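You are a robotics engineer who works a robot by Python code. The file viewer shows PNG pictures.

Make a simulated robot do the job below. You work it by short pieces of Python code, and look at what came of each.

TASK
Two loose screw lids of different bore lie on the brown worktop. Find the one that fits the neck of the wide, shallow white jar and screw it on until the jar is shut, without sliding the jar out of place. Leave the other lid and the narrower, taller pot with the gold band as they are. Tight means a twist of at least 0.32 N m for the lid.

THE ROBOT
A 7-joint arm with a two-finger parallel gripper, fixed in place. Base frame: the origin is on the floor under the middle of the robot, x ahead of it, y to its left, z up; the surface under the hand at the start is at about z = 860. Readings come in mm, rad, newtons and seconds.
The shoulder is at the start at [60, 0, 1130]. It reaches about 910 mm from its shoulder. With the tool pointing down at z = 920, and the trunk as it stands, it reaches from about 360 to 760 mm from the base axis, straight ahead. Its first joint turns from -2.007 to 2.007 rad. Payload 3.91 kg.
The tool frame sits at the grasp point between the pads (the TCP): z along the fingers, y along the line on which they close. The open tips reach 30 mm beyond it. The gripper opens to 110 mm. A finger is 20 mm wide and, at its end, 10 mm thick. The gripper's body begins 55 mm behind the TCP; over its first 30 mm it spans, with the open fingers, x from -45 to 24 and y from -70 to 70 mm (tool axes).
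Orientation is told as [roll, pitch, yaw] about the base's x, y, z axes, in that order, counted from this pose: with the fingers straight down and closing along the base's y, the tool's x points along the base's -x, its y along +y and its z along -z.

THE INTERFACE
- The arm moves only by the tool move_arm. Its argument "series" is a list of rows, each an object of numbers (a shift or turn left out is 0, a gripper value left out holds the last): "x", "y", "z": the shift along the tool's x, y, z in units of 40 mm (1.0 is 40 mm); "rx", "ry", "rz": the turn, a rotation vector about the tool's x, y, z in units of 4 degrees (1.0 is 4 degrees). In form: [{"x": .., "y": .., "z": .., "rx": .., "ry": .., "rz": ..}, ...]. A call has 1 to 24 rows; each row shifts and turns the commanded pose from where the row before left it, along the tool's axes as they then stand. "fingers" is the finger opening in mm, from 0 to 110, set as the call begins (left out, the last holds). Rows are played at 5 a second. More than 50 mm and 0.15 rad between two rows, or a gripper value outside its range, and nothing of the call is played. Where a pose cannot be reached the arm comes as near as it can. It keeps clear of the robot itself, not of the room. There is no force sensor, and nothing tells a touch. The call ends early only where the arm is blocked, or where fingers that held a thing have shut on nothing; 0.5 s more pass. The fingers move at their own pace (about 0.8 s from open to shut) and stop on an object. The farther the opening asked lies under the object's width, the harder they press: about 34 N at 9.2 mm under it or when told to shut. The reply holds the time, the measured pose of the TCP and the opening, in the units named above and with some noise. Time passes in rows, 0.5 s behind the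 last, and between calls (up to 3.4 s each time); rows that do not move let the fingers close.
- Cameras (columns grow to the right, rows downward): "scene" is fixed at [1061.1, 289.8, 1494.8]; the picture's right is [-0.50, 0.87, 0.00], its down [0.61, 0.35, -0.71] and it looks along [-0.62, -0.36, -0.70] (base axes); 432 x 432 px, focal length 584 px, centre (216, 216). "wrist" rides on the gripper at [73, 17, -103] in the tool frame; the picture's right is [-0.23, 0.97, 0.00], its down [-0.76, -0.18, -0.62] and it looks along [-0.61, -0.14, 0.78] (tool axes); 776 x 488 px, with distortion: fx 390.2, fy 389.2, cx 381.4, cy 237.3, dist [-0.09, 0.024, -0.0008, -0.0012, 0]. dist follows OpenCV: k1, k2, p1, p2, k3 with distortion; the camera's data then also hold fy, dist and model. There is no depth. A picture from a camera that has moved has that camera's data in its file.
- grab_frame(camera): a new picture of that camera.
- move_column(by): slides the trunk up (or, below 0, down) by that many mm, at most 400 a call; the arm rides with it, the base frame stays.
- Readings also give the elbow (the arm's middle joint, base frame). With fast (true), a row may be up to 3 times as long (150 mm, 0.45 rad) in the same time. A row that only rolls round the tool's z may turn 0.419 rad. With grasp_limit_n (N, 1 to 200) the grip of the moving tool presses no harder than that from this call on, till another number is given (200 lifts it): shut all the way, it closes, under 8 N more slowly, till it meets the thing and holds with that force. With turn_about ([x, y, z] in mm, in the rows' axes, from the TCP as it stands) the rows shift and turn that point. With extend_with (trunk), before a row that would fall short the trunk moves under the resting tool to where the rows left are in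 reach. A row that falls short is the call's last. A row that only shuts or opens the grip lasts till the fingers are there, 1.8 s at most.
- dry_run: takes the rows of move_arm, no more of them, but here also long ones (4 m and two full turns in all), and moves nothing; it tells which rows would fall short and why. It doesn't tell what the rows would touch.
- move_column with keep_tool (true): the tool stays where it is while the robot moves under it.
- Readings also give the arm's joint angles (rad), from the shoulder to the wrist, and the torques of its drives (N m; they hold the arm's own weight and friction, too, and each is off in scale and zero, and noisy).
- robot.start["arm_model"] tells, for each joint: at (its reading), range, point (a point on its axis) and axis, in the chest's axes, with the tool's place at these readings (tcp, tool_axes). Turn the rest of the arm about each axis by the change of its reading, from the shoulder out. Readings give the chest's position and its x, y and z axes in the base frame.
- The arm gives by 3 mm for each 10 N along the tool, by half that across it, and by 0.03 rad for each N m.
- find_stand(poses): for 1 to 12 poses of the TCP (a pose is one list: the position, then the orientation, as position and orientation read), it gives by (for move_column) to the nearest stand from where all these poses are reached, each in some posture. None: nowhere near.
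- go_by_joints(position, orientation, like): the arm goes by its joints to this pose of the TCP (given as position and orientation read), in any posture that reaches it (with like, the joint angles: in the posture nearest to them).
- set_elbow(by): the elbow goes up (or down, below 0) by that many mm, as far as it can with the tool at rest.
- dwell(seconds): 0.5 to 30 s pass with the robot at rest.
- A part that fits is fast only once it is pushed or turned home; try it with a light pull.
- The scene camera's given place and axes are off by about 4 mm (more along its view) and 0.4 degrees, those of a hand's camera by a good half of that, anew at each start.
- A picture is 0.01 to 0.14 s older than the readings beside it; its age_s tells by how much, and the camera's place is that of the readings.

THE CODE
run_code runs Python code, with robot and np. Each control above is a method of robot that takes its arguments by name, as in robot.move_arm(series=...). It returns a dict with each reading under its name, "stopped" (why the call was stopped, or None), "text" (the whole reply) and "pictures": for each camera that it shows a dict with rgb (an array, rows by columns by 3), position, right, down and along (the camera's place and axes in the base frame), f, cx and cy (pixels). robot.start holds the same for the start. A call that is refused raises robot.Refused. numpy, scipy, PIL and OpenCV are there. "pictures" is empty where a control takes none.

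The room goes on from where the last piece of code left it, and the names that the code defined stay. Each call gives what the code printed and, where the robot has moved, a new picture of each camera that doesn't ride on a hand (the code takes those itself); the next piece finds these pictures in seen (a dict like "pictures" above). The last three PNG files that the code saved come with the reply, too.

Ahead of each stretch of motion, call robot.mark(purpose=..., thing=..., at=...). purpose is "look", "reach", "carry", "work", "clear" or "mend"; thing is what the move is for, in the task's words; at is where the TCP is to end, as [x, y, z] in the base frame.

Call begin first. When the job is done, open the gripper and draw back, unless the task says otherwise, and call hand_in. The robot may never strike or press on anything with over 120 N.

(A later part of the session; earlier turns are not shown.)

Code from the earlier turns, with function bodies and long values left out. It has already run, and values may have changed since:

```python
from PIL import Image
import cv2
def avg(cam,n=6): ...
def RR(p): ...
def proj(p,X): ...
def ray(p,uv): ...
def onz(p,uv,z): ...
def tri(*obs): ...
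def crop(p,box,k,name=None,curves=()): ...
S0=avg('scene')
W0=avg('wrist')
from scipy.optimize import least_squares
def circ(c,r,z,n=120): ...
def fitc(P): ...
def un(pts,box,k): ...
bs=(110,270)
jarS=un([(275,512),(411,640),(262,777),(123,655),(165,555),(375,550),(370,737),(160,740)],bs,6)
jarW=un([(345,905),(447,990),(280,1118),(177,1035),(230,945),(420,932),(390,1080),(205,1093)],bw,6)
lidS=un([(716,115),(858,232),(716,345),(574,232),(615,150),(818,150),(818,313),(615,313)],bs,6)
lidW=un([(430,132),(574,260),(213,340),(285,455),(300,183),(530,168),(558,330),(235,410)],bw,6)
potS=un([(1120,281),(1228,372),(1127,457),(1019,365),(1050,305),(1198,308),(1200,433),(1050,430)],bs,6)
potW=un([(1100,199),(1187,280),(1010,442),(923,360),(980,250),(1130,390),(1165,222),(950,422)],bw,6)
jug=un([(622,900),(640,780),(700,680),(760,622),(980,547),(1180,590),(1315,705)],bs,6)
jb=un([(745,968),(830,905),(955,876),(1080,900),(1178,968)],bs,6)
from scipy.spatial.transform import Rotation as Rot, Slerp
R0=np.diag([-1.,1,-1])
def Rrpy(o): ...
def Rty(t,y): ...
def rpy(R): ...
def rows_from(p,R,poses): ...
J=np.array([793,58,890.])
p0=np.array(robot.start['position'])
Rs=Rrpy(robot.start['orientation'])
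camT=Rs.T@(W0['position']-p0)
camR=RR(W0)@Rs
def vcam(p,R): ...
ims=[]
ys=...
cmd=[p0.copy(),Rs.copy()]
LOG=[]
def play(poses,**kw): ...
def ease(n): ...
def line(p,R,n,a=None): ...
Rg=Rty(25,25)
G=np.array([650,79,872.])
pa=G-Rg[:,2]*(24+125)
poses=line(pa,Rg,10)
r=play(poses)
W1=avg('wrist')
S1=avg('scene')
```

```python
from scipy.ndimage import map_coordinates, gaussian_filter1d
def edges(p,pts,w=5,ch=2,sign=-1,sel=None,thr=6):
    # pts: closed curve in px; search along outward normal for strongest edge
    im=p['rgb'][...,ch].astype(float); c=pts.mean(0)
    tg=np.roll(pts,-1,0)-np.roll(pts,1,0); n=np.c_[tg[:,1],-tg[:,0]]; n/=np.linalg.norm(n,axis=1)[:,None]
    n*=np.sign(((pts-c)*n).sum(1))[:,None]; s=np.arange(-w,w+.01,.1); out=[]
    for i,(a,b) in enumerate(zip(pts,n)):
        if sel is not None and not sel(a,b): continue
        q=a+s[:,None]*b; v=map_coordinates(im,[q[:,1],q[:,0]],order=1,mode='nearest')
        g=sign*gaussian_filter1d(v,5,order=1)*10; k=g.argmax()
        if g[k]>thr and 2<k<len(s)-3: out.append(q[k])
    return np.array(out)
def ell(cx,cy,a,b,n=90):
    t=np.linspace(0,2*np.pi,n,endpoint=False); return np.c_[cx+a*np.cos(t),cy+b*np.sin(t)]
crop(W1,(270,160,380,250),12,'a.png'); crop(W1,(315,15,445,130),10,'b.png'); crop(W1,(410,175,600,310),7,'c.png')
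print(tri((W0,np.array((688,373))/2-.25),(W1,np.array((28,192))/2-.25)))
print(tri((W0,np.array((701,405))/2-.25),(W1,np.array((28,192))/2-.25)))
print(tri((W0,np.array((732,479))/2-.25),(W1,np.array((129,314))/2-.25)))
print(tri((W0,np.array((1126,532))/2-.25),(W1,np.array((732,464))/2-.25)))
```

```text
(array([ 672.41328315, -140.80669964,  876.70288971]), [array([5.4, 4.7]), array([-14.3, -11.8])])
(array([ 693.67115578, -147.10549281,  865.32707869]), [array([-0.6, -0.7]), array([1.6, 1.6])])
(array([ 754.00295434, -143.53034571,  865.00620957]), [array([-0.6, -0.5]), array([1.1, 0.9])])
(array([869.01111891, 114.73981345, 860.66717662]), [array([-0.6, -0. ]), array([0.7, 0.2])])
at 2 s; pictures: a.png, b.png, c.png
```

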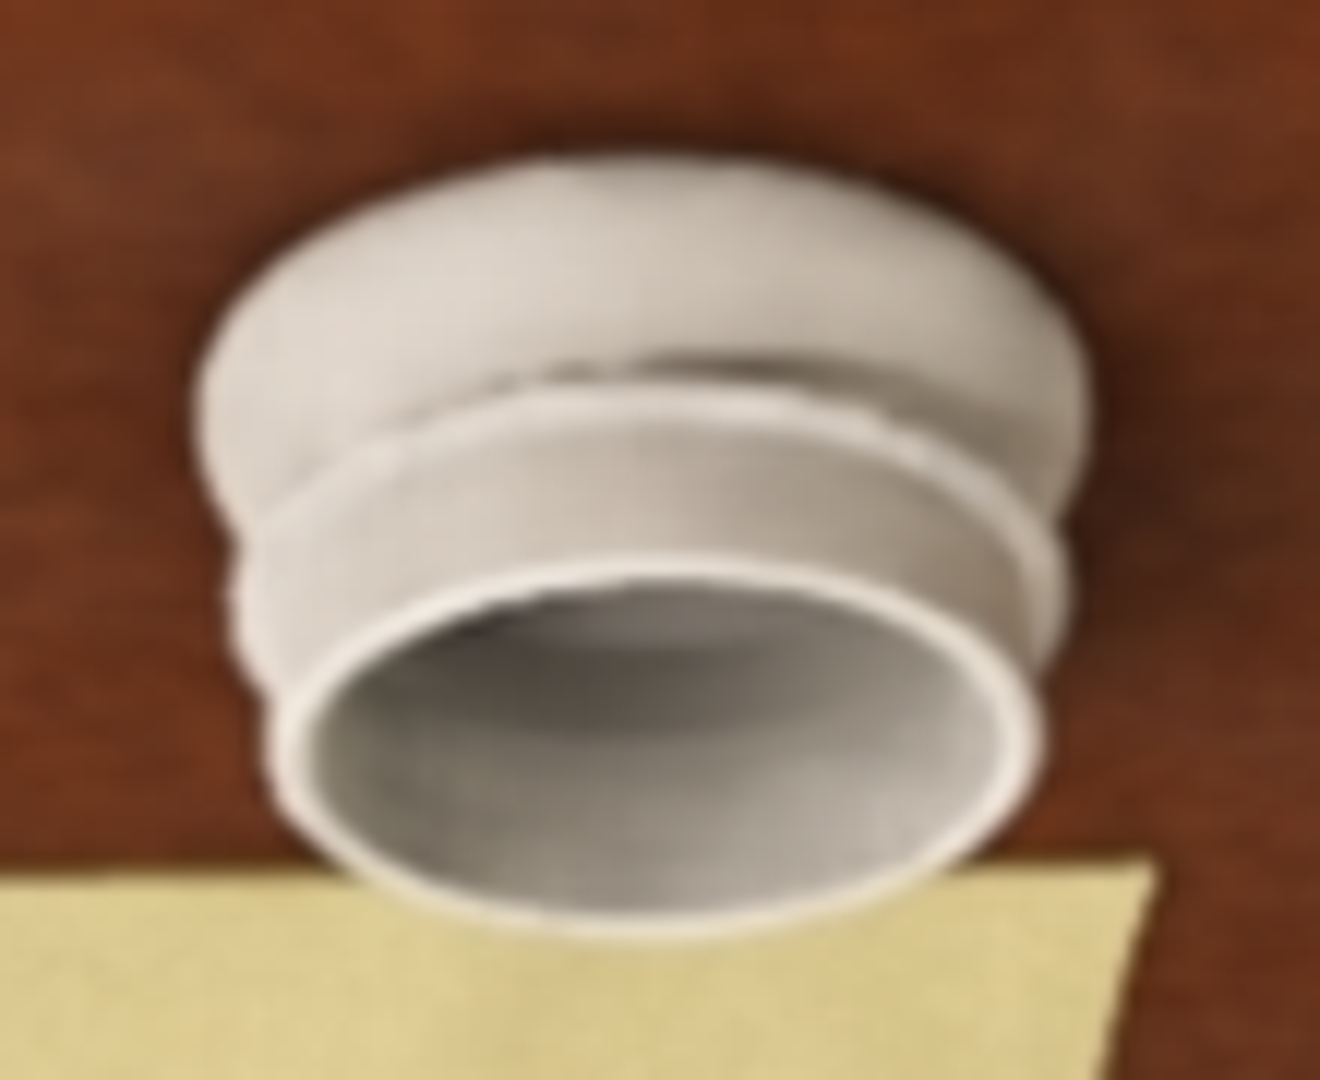

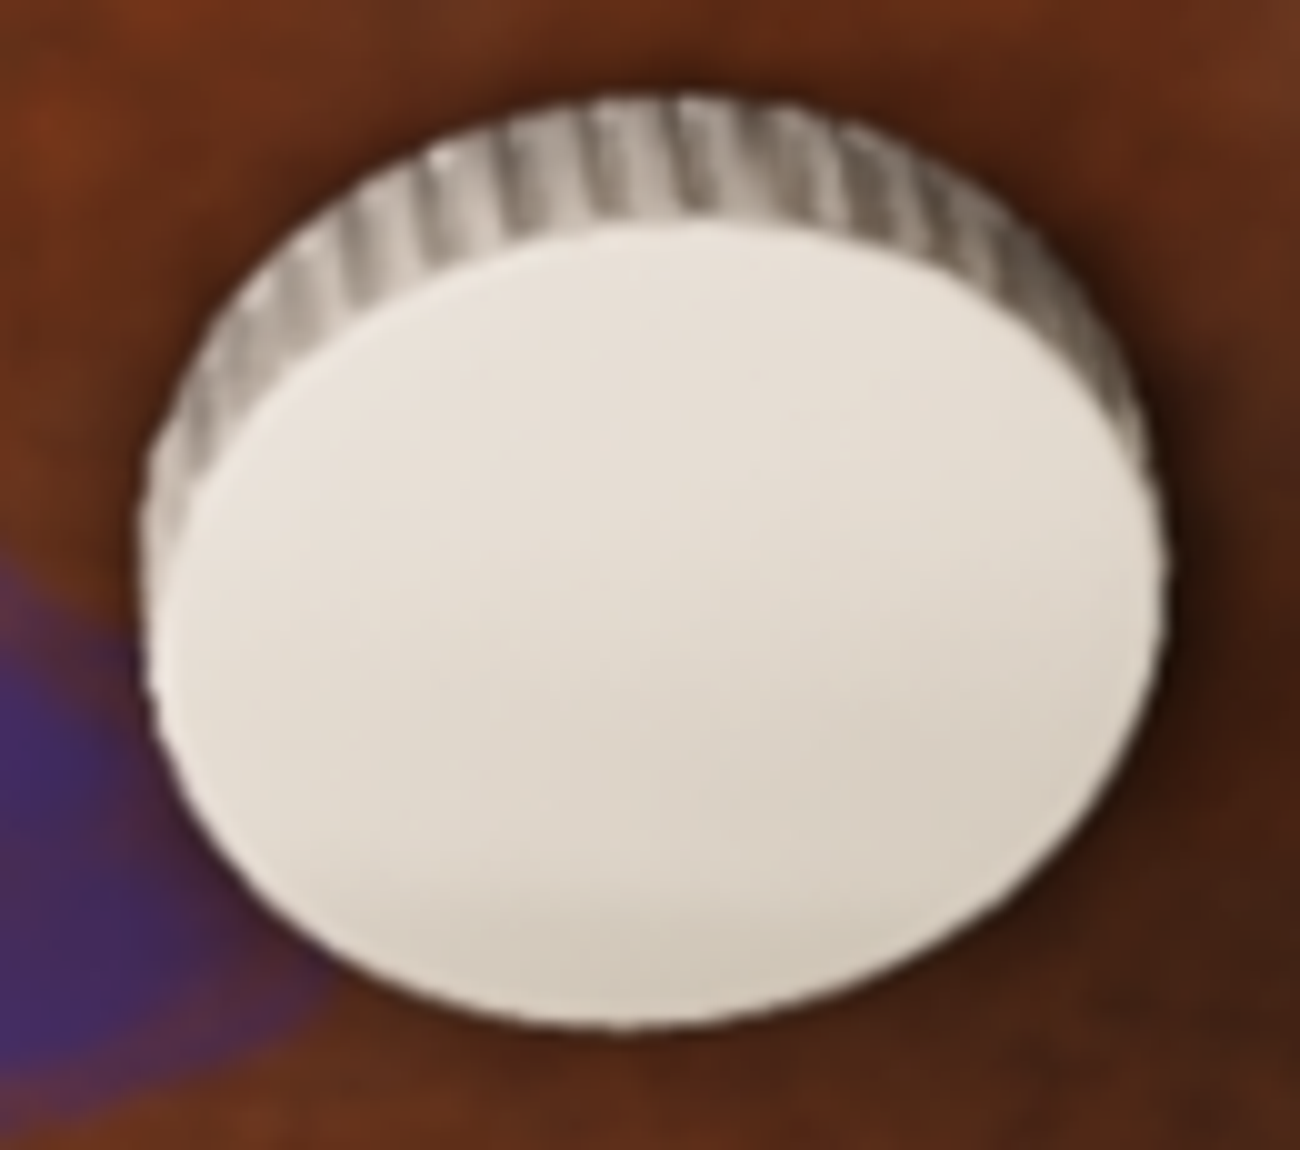

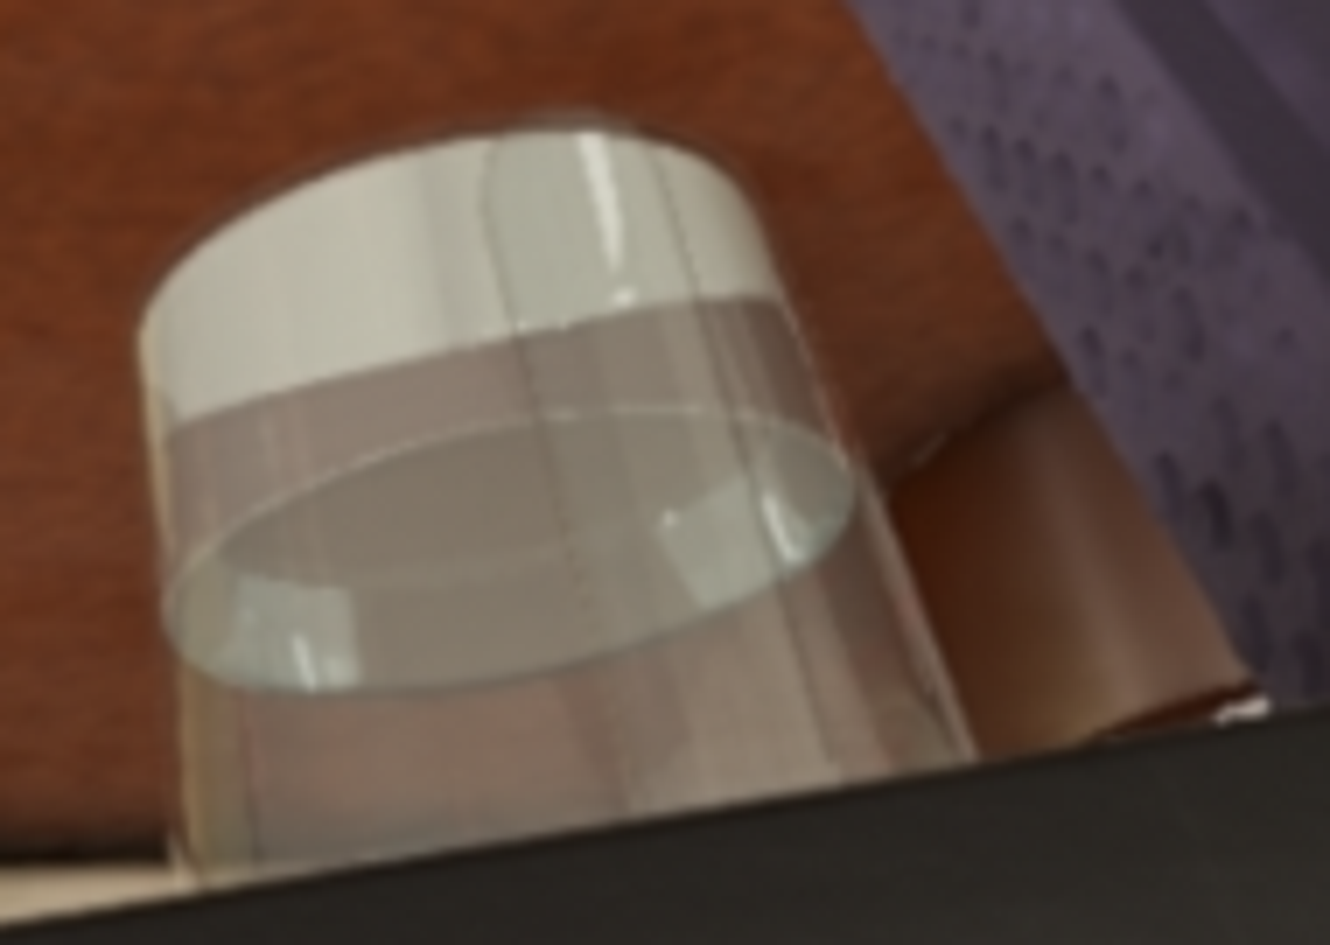

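```python
jarW1=un([(265,745),(1045,742),(660,552),(655,942),(340,640),(470,583),(860,585),(985,650),(350,872),(965,862),(500,925),(820,922)],(270,160),12)
lidW1=un([(150,670),(1167,585),(690,222),(625,1032),(235,425),(420,275),(950,272),(1105,420),(260,888),(420,995),(850,985),(1075,830)],(315,15),10)
lidB1=un([(680,92),(490,122),(320,215),(200,350),(860,122),(1020,222),(1110,345)],(315,15),10)
def fit3(obs,x0):
    def f(x):
        o=[]
        for p,uv in obs:
            c=proj(p,circ(x[:2],x[3],x[2],1440)); d=np.linalg.norm(c[None]-uv[:,None],axis=2).min(1)
            sg=np.sign(np.linalg.norm(onz(p,uv,x[2])[:,:2]-x[:2],axis=1)-x[3]); o+=list(d*sg)
        return np.array(o)
    s=least_squares(f,x0,diff_step=1e-4); return s.x.round(2),round(np.sqrt(np.mean(s.fun**2)),2)
print('jar',fit3([(W0,jarW),(W1,jarW1)],[793,58,896,28]))
print('lid',fit3([(W0,lidW),(W1,lidW1)],[650,80,874,31]))
for z in (892,896,900): print('jar',z,fitc(onz(W1,jarW1,z)),fitc(onz(W0,jarW,z)))
for z in (870,873,876,879): print('lid',z,fitc(onz(W1,lidW1,z)),fitc(onz(W0,lidW,z)))
for z in (857,860,863): print('lidB',z,fitc(onz(W1,lidB1,z)))
wat=un([(163,610),(858,480),(620,406),(370,692),(300,487),(450,432),(780,420),(700,615),(220,678)],(410,175),7)
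print('water',fit3([(W1,wat),(S0,jb)],[830,220,930,50]))
jugW=un([(735,798),(830,775),(920,788),(870,1070),(945,1000)],(616,140),6)
print('jug rim',fit3([(W0,jugW),(S0,jug)],[830,220,1030,55]))
print('handle top',tri((W0,un([(915,900)],(616,140),6)[0]),(S0,un([(1045,500)],bs,6)[0])))
print('handle low',tri((W1,un([(560,125)],(410,175),7)[0]),(S0,un([(1025,735)],bs,6)[0]),(W0,un([(230,275)],(616,140),6)[0])))
crop(S1,(165,90,305,240),8,'a.png',[(proj(S1,[np.array(r['position'])+Rrpy(r['orientation'])@np.array([x,y,z]) for x in (-10,10) for y in (-65,-55,55,65) for z in (30,20,10,0)]),(0,255,0))])
fp=[[x,y,z] for x in (-10,10) for y in (-55,55) for z in np.arange(-30,31,2)]+[[x,y,30] for x in range(-10,11,2) for y in (-65,-55,55,65)]
crop(W1,(100,80,700,360),2,'b.png',[(proj(W1,np.array(r['position'])+np.array(fp)@Rrpy(r['orientation']).T),(0,255,0))])
```

```text
jar (array([795.06,  59.16, 892.79,  29.01]), np.float64(0.83))
lid (array([649.61,  79.97, 870.22,  32.09]), np.float64(1.08))
jar 892 (array([796.3,  58.6]), np.float64(59.0), np.float64(0.41)) (array([796.5,  61.2]), np.float64(57.0), np.float64(0.41))
jar 896 (array([789.2,  57.7]), np.float64(57.7), np.float64(0.4)) (array([792.8,  59.9]), np.float64(56.4), np.float64(0.4))
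jar 900 (array([782.2,  56.9]), np.float64(56.3), np.float64(0.39)) (array([789. ,  58.7]), np.float64(55.8), np.float64(0.4))
lid 870 (array([649.6,  79.5]), np.float64(64.3), np.float64(0.28)) (array([651. ,  82.1]), np.float64(63.9), np.float64(0.2))
lid 873 (array([647.2,  78.6]), np.float64(63.4), np.float64(0.27)) (array([649.4,  81. ]), np.float64(63.4), np.float64(0.2))
lid 876 (array([644.7,  77.8]), np.float64(62.4), np.float64(0.27)) (array([647.9,  80. ]), np.float64(62.9), np.float64(0.2))
lid 879 (array([642.2,  76.9]), np.float64(61.4), np.float64(0.27)) (array([646.4,  79. ]), np.float64(62.4), np.float64(0.2))
lidB 857 (array([650.4,  79.9]), np.float64(64.2), np.float64(0.09))
lidB 860 (array([648.1,  79.1]), np.float64(63.3), np.float64(0.09))
lidB 863 (array([645.7,  78.3]), np.float64(62.4), np.float64(0.09))
water (array([820.95, 222.14, 911.81,  52.02]), np.float64(2.1))
jug rim (array([ 826.86,  221.87, 1007.43,   62.89]), np.float64(1.94))
handle top (array([ 765.82994932,  211.51301032, 1037.48451118]), [array([-24.7,   8. ]), array([20.3, -4.1])])
handle low (array([733.69009982, 193.03098601, 893.29331852]), [array([-0.9,  1.3]), array([ 6.7, -0.6]), array([-6.4,  2.3])])
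at 2 s; pictures: a.png, b.png
```

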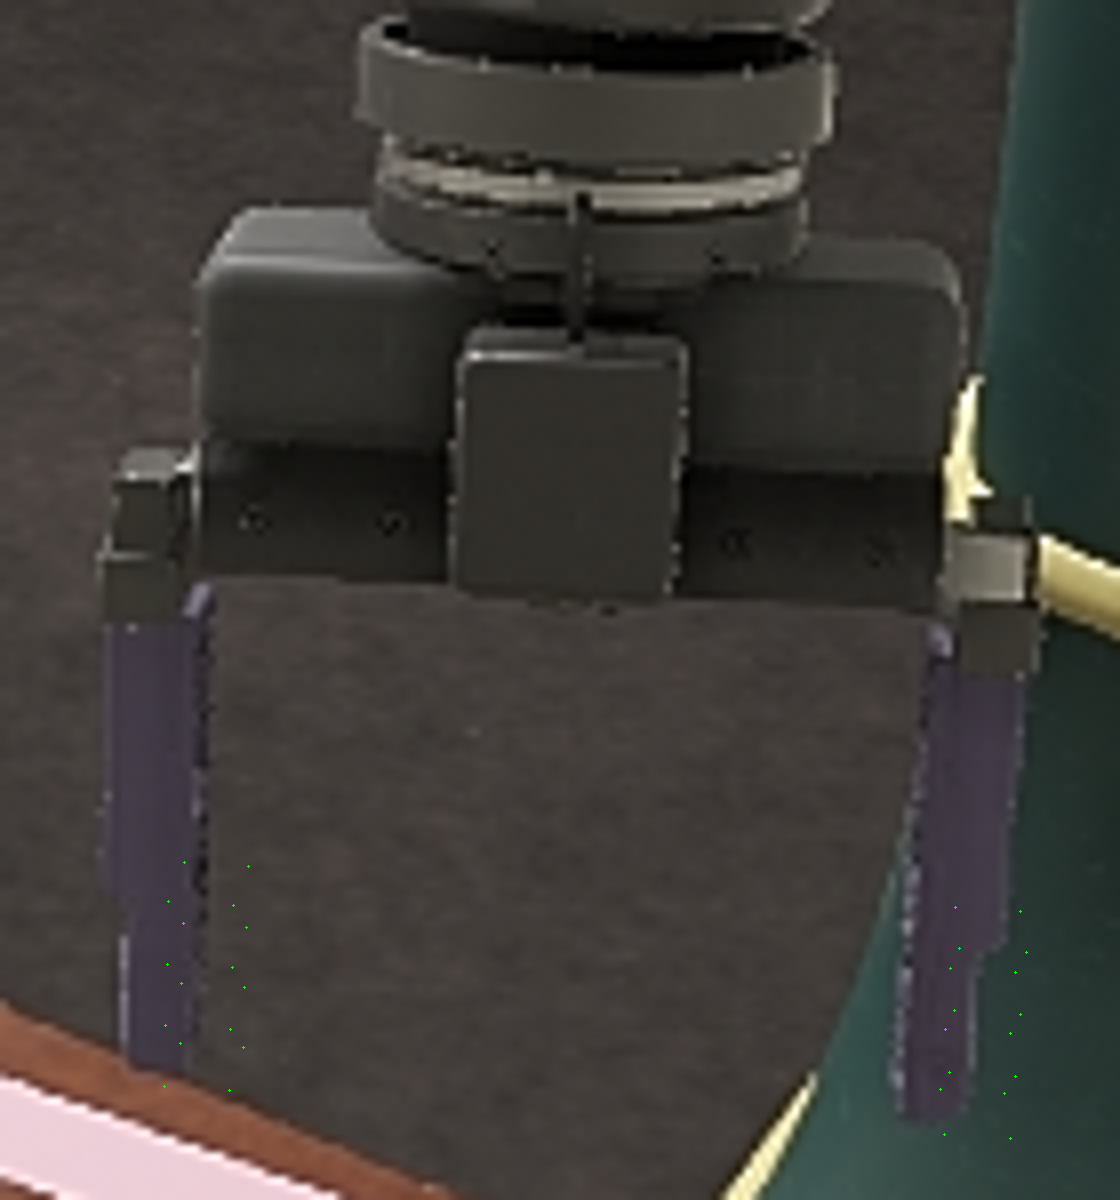

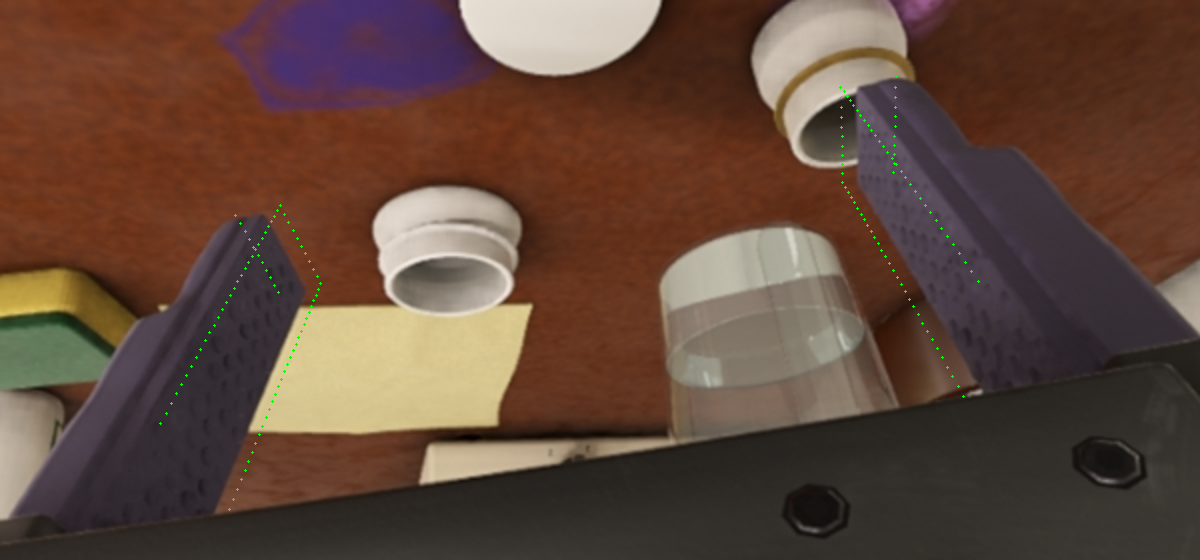

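```python
ps=[robot.grab_frame(camera='wrist') for _ in range(8)]
print(ps[0]['text'],ps[0]['taken'])
for q in ps: print(q['pictures']['wrist']['position'],q['pictures']['wrist']['along'],q['pictures']['wrist']['right'])
def gam(im,g=0.6): return (255*(im/255.)**g).astype(np.uint8)
a=crop(W0,(170,175,270,275),8); b=crop(W0,(515,105,615,205),8); c=crop(W1,(170,175,270,275),8); d=crop(W1,(515,105,615,205),8)
Image.fromarray(gam(np.hstack([a,b]))).save('a.png'); Image.fromarray(gam(np.hstack([c,d]))).save('b.png')
Image.fromarray(gam(crop(S0,(110,0,250,100),10))).save('c.png')
```

```text
taken 
[ 485.3   21.8 1068.8] [ 0.858   0.2459 -0.451 ] [-0.2278  0.9691  0.0948]
[ 485.3   21.8 1068.8] [ 0.858   0.2459 -0.451 ] [-0.2278  0.9691  0.0948]
[ 485.3   21.8 1068.8] [ 0.858   0.2459 -0.451 ] [-0.2278  0.9691  0.0948]
[ 485.3   21.8 1068.8] [ 0.858   0.2459 -0.451 ] [-0.2278  0.9691  0.0948]
[ 485.3   21.8 1068.8] [ 0.858   0.2459 -0.451 ] [-0.2278  0.9691  0.0948]
[ 485.3   21.8 1068.8] [ 0.858   0.2459 -0.451 ] [-0.2278  0.9691  0.0948]
[ 485.3   21.8 1068.8] [ 0.858   0.2459 -0.451 ] [-0.2278  0.9691  0.0948]
[ 485.3   21.8 1068.8] [ 0.858   0.2459 -0.451 ] [-0.2278  0.9691  0.0948]
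at 2 s; pictures: a.png, b.png, c.png
```

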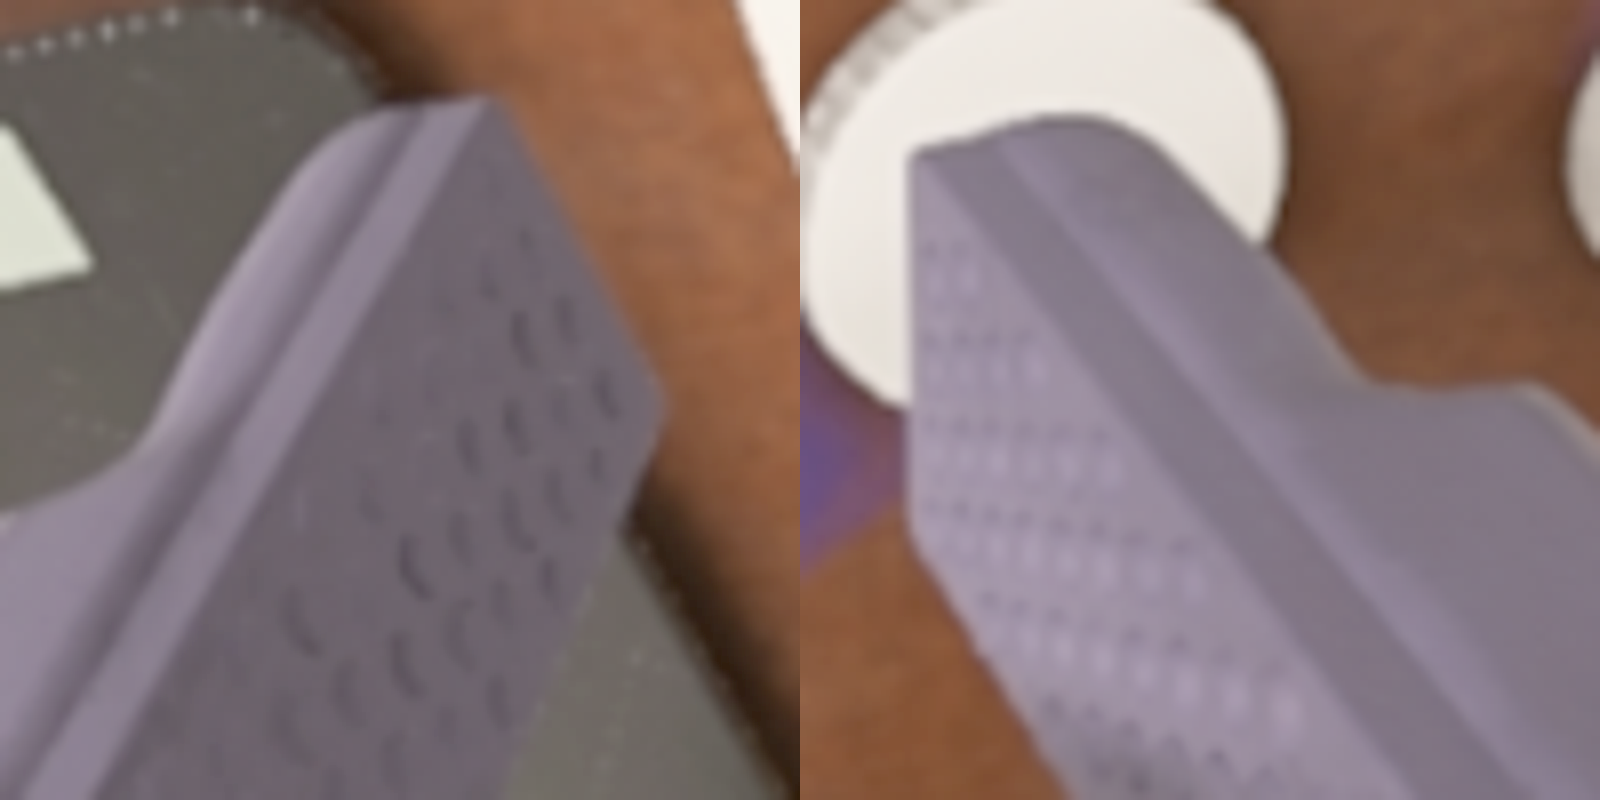

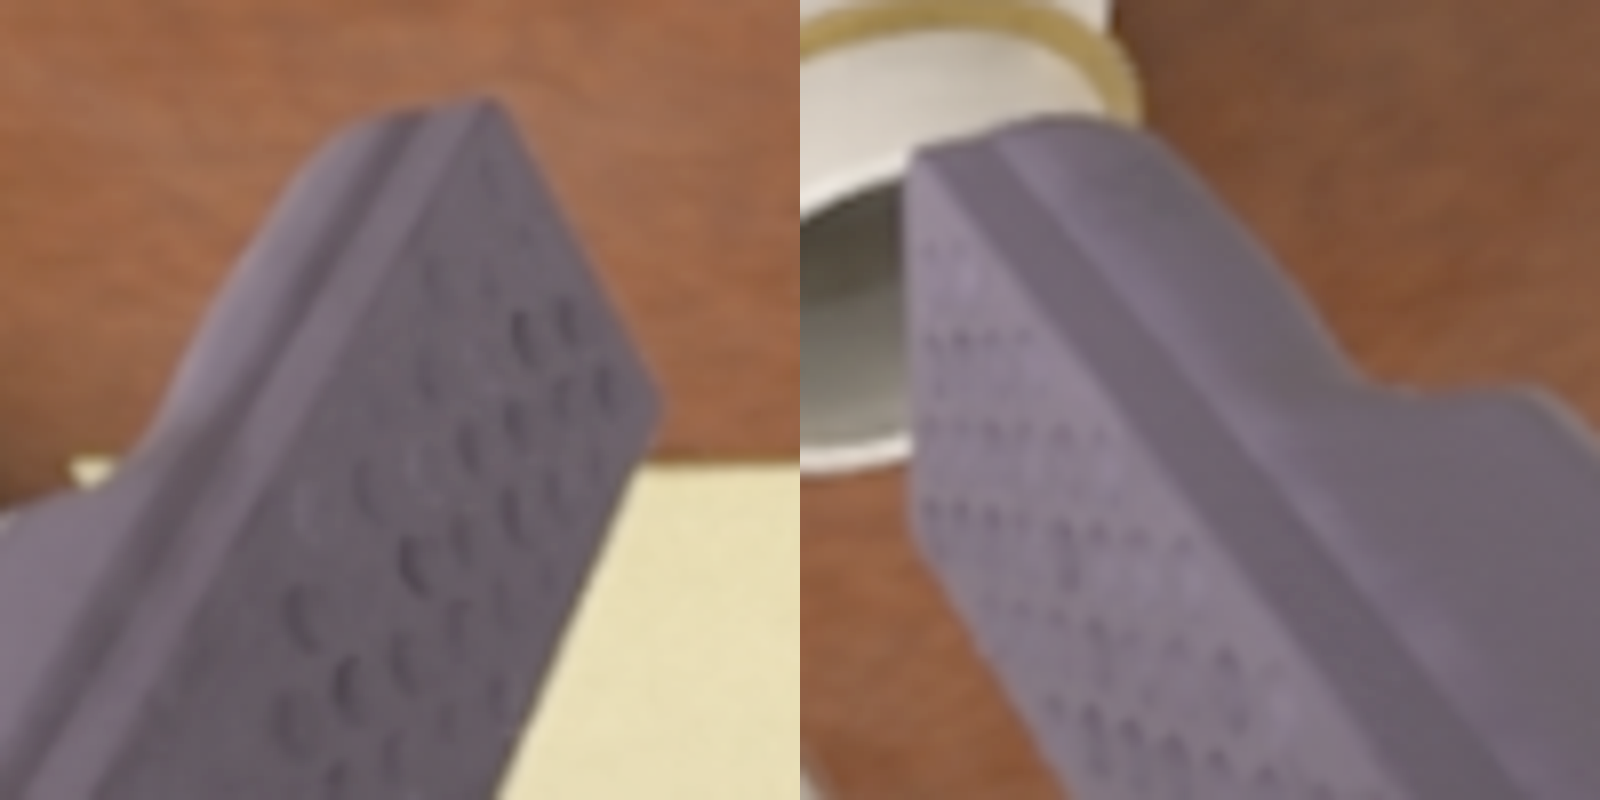

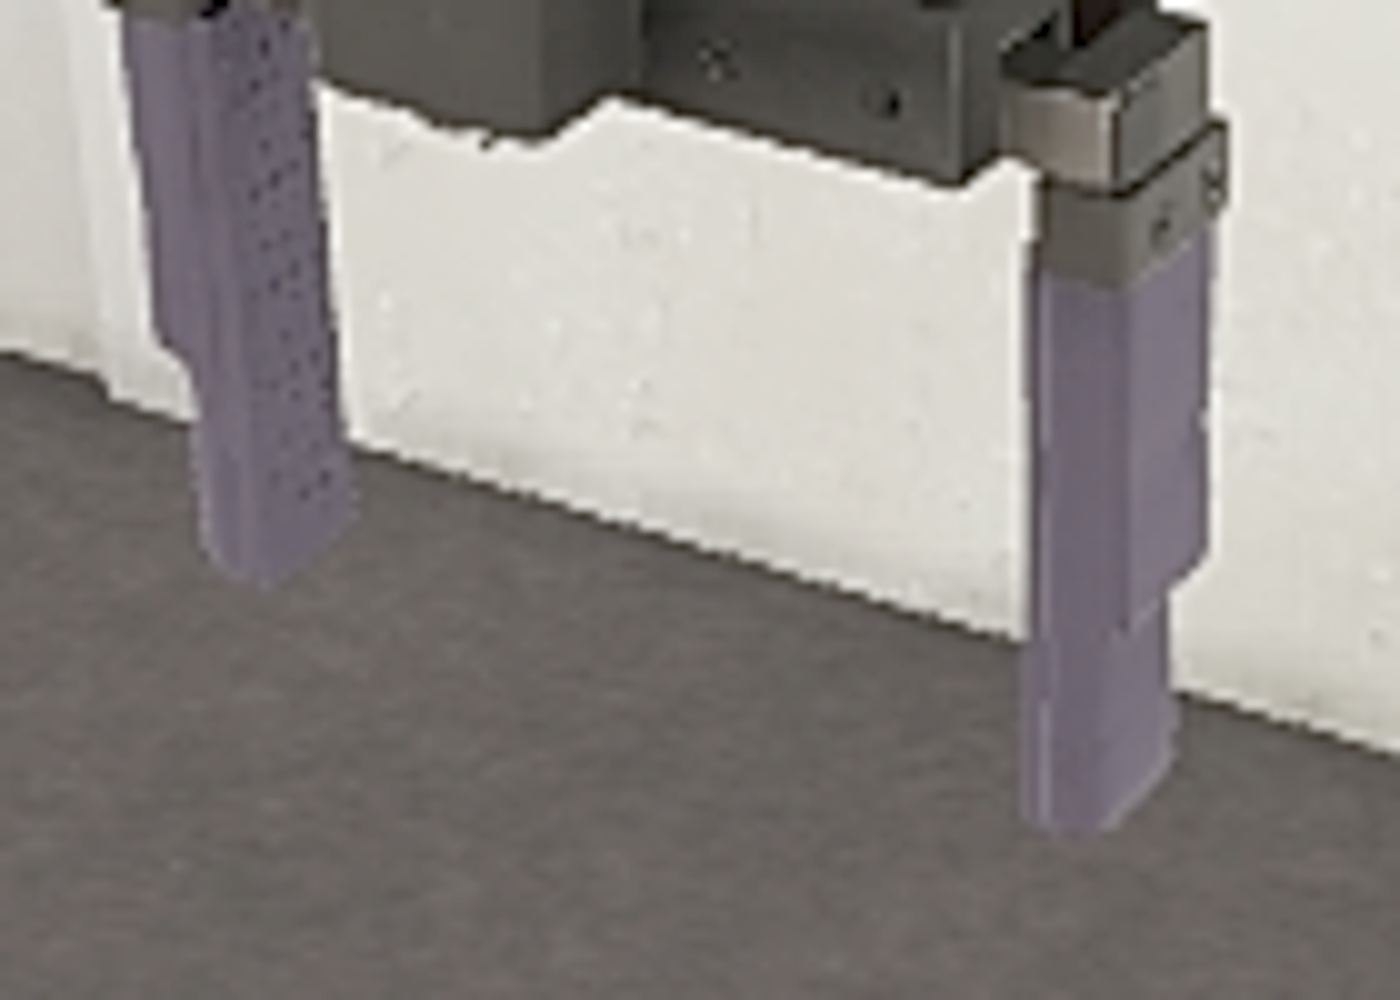

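```python
R1=RR(W1).T@camR
print('camT1',Rrpy(r['orientation']).T@(W1['position']-np.array(r['position'])))
# exact nominal camera axes: right has no z part in the tool frame
camT=np.array([73,17.3,-103.2])
def toolpose(w):
    R=RR(w).T@camR; return w['position']-R@camT,R
for w in (W0,W1): p,R=toolpose(w); print(p.round(2),rpy(R).round(4))
def corr(p,d):
    q=dict(p); A=RR(p); q['position']=p['position']+A.T@d[:3]; A=Rot.from_rotvec(d[3:6]).as_matrix().T@A
    q['right'],q['down'],q['along']=A; return q
fingW=np.vstack([un([(496,93),(668,408)],(170,175),8),un([(908-800,150),(909-800,530)],(515,105),8)])
fingL=[un([(497,798)],(170,175),8)[0],un([(1070-800,798)],(515,105),8)[0],un([(85,798)],(170,175),8)[0],un([(1420-800,798)],(515,105),8)[0]]
def polyfit(p,corners,ch=2):
    im=p['rgb'][...,ch].astype(float)**2.2; c=np.array(corners,float); Ls=[]
    for a,b in zip(c[:-1],c[1:]):
        t=(b-a)/np.linalg.norm(b-a); n=np.array([t[1],-t[0]]); s=np.arange(-3.5,3.51,.05); P=[]
        for u in np.linspace(.15,.85,20):
            q=a+(b-a)*u+s[:,None]*n; v=map_coordinates(im,[q[:,1],q[:,0]],order=1,mode='nearest')**(1/2.2)
            m=(v[:10].mean()+v[-10:].mean())/2; P.append(q[np.abs(v-m).argmin()])
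        P=np.array(P); m=P.mean(0); nn=np.linalg.svd(P-m)[2][1]; Ls.append(np.r_[nn,-nn@m])
    o=[np.cross(a,b) for a,b in zip(Ls[:-1],Ls[1:])]; return np.array([v[:2]/v[2] for v in o])
def quad(p,c): c=list(c); return polyfit(p,[c[-1]]+c+[c[0]])
A_S=quad(S0,un([(211,638),(337,709),(256,783),(126,705)],(0,0),3)); A_W=quad(W0,un([(508,301),(666,279),(688,373),(541,393)],(0,0),2))
B_S=quad(S0,un([(75,753),(224,813),(148,905),(-5,842)],(0,0),3)); B_W=quad(W0,un([(565,440),(701,405),(732,479),(605,510)],(0,0),2))
B_W1=polyfit(W1,un([(0,191),(28,192),(129,314),(0,313)],(0,0),2))
ptobs=[[('s',S0,A_S[i]),('w',W0,A_W[i])] for i in range(4)]+[[('s',S0,B_S[i]),('w',W0,B_W[i])]+([('w',W1,B_W1[i-1])] if i in(1,2) else []) for i in range(4)]
ptobs.append([('w',W0,un([(1126,532)],(0,0),2)[0]),('w',W1,un([(1160,862)],(270,160),12)[0])])
ptobs.append([('w',W0,un([(850,588)],(0,0),2)[0]),('w',W1,un([(66,459)],(170,175),8)[0]),('s',S0,un([(61,1169)],(0,0),3)[0])])
circobs={'jar':[('s',S0,jarS),('w',W0,jarW),('w',W1,jarW1)],'lid':[('s',S0,lidS),('w',W0,lidW),('w',W1,lidW1)],'pot':[('s',S0,potS),('w',W0,potW)]}
lidbot=[('w',W1,lidB1)]
sfing=[(S0,W0,(-1,-1),un([(265,592)],(110,0),10)[0]),(S0,W0,(1,-1),un([(360,522)],(110,0),10)[0]),(S0,W0,(-1,1),un([(1022,825)],(110,0),10)[0]),(S1,W1,(-1,1),un([(890,1075)],(165,90),8)[0])]
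def cres(p,uv,c,z,rad):
    P=onz(p,uv,z); d=P[:,:2]-c; n=np.linalg.norm(d,axis=1); u=d/n[:,None]
    Q=np.c_[c+u*rad,np.full(len(P),z)]; q=proj(p,Q); t=proj(p,Q+np.c_[-u[:,1],u[:,0],0*n]*.1)-q; t/=np.linalg.norm(t,axis=1)[:,None]
    e=uv-q; return e[:,0]*t[:,1]-e[:,1]*t[:,0]
def BA(wf=1.0):
    x0=np.r_[np.zeros(12),860,10,30,793,58,896,28,649,79,873,31.5,658,178,907,21.5,np.concatenate([onz(o[0][1],o[0][2],860)[0,:2] for o in ptobs])]
    def f(x):
        D={'w':x[:6],'s':x[6:12]}; o=[x[:3]/[2,2,5],x[3:6]/.004,x[6:9]/[4,4,9],x[9:12]/.007,[(x[12]-860)/4,(x[13]-10)/.7,(x[14]-30)/.7]]
        for i,k in enumerate(('jar','lid','pot')):
            c=x[15+4*i:19+4*i]
            for t,p,uv in circobs[k]: o.append(cres(corr(p,D[t]),uv,c[:2],c[2],c[3])/.6)
        for t,p,uv in lidbot: o.append(cres(corr(p,D[t]),uv,x[19:21],x[12],x[22])/.6)
        for i,ob in enumerate(ptobs):
            for t,p,uv in ob: o.append((proj(corr(p,D[t]),np.r_[x[27+2*i:29+2*i],x[12]+(.4 if i<8 else 1.5)])[0]-uv)/(.4 if i<8 else .8))
        p,R=toolpose(W0); P=np.array([[1,-1],[-1,-1],[1,1],[-1,1]])*[x[13],55]
        o.append(wf*(proj(corr(W0,D['w']),p+np.c_[P,np.full(4,x[14])]@R.T)-fingW).ravel()/.6)
        for s_,w_,sg,uv in sfing:
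            p,R=toolpose(w_); o.append((proj(corr(s_,D['s']),p+R@np.array([sg[0]*x[13],sg[1]*55,x[14]]))[0]-uv)/.9)
        return np.concatenate(o)
    s=least_squares(f,x0,x_scale='jac'); x=s.x; sd=np.sqrt(np.diag(np.linalg.inv(s.jac.T@s.jac)))
    np.set_printoptions(suppress=True,linewidth=160)
    print('rms',np.sqrt(np.mean(s.fun**2)).round(2),'w',x[:6].round(4),'s',x[6:12].round(4),'\n table,fw,ft',x[12:15].round(2),sd[12:15].round(2),'\n jar',x[15:19].round(2),sd[15:19].round(2),'lid',x[19:23].round(2),sd[19:23].round(2),'pot',x[23:27].round(2),'\n fing res',s.fun[-16:].round(1))
    return x
X=BA(); X_=BA(0)
```

```text
camT1 [  73.9694484    18.4123117  -104.66411745]
[ 523.32  -67.93 1156.37] [-0.    -0.001  0.001]
[ 592.13   52.94 1006.39] [-0.0031 -0.4383  0.4426]
rms 0.7 w [ 0.9471 -2.0698  5.8083 -0.0014  0.0008  0.001 ] s [  2.9173   0.114  -18.3683  -0.0035   0.0063   0.0025] 
 table,fw,ft [858.31   9.6   29.5 ] [0.88 0.12 0.57] 
 jar [796.04  60.56 890.4   28.72] [1.03 0.46 0.73 0.17] lid [650.85  81.12 869.32  31.68] [0.69 0.38 0.85 0.14] pot [661.21 181.78 900.66  21.59] 
 fing res [ 0.8  0.4  0.2 -0.1 -0.8 -0.6 -0.   0.3  1.3 -1.7  0.2 -1.1 -0.2 -2.2  0.1  3.3]
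rms 0.66 w [ 0.3919 -2.1286  4.728   0.0001 -0.003   0.0041] s [  1.9606   0.0316 -18.163   -0.0035   0.0068   0.0065] 
 table,fw,ft [857.24   9.97  29.9 ] [1.27 0.57 0.64] 
 jar [796.03  58.65 889.55  28.78] [1.27 1.21 1.15 0.17] lid [650.71  79.99 868.36  31.8 ] [1.05 0.94 1.21 0.16] pot [661.56 180.86 899.87  21.63] 
 fing res [ 0.   0.   0.   0.   0.  -0.   0.   0.   1.  -1.   0.2 -0.7 -0.4 -1.7  0.7  3.5]
at 2 s; pictures: none, as the robot has not moved
```

```python
TILT=25
def gpoint(u=4.5,clear=1.8,t=TILT):
    # tool-frame place of the lid's bottom centre
    R=Rty(t,0); return np.array([10,0,30.])+R.T@np.array([u,0,-clear])
gp=gpoint(); print(gp)
Lb=np.array([650.5,80.5,859.])
pg=Lb-Rg@gp; pb=pg-Rg[:,2]*38
robot.mark(purpose='reach',thing='white screw lid',at=[float(v) for v in pb])
r=play(line(pb,Rg,6),fingers=96)
W2=avg('wrist'); S2=avg('scene'); r2=r
p,R=toolpose(W2); print(p.round(2),rpy(R).round(4),r['orientation'],pb)
Image.fromarray(W2['rgb']).resize((1552,976),Image.LANCZOS).save('w.png')
crop(W2,(220,185,380,305),9,'a.png'); crop(W2,(285,55,555,205),5,'b.png');
```

```text
[ 6.68232783  0.         33.53313619]
stopped None t 4.2 pos [629.8, 69.3, 928.0] dp [ 1.2 -1.   1.3] drot [-0.0005 -0.0032  0.0018] grip 95.9 
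  q [0.08, 0.827, 0.209, 1.827, 0.157, 0.093, -0.56] tau [3.93, -21.98, 0.2, -3.57, 0.08, -0.53, -0.14] chest [-0.2, 0.3, 1129.3] elbow [366.1, -17.7, 1365.5]
[626.89  70.32 927.42] [-0.0017 -0.4388  0.4401] [-0.002, -0.439, 0.439] [628.59004194  70.28321877 926.65511214]
at 4 s; pictures: scene, w.png, a.png, b.png
```

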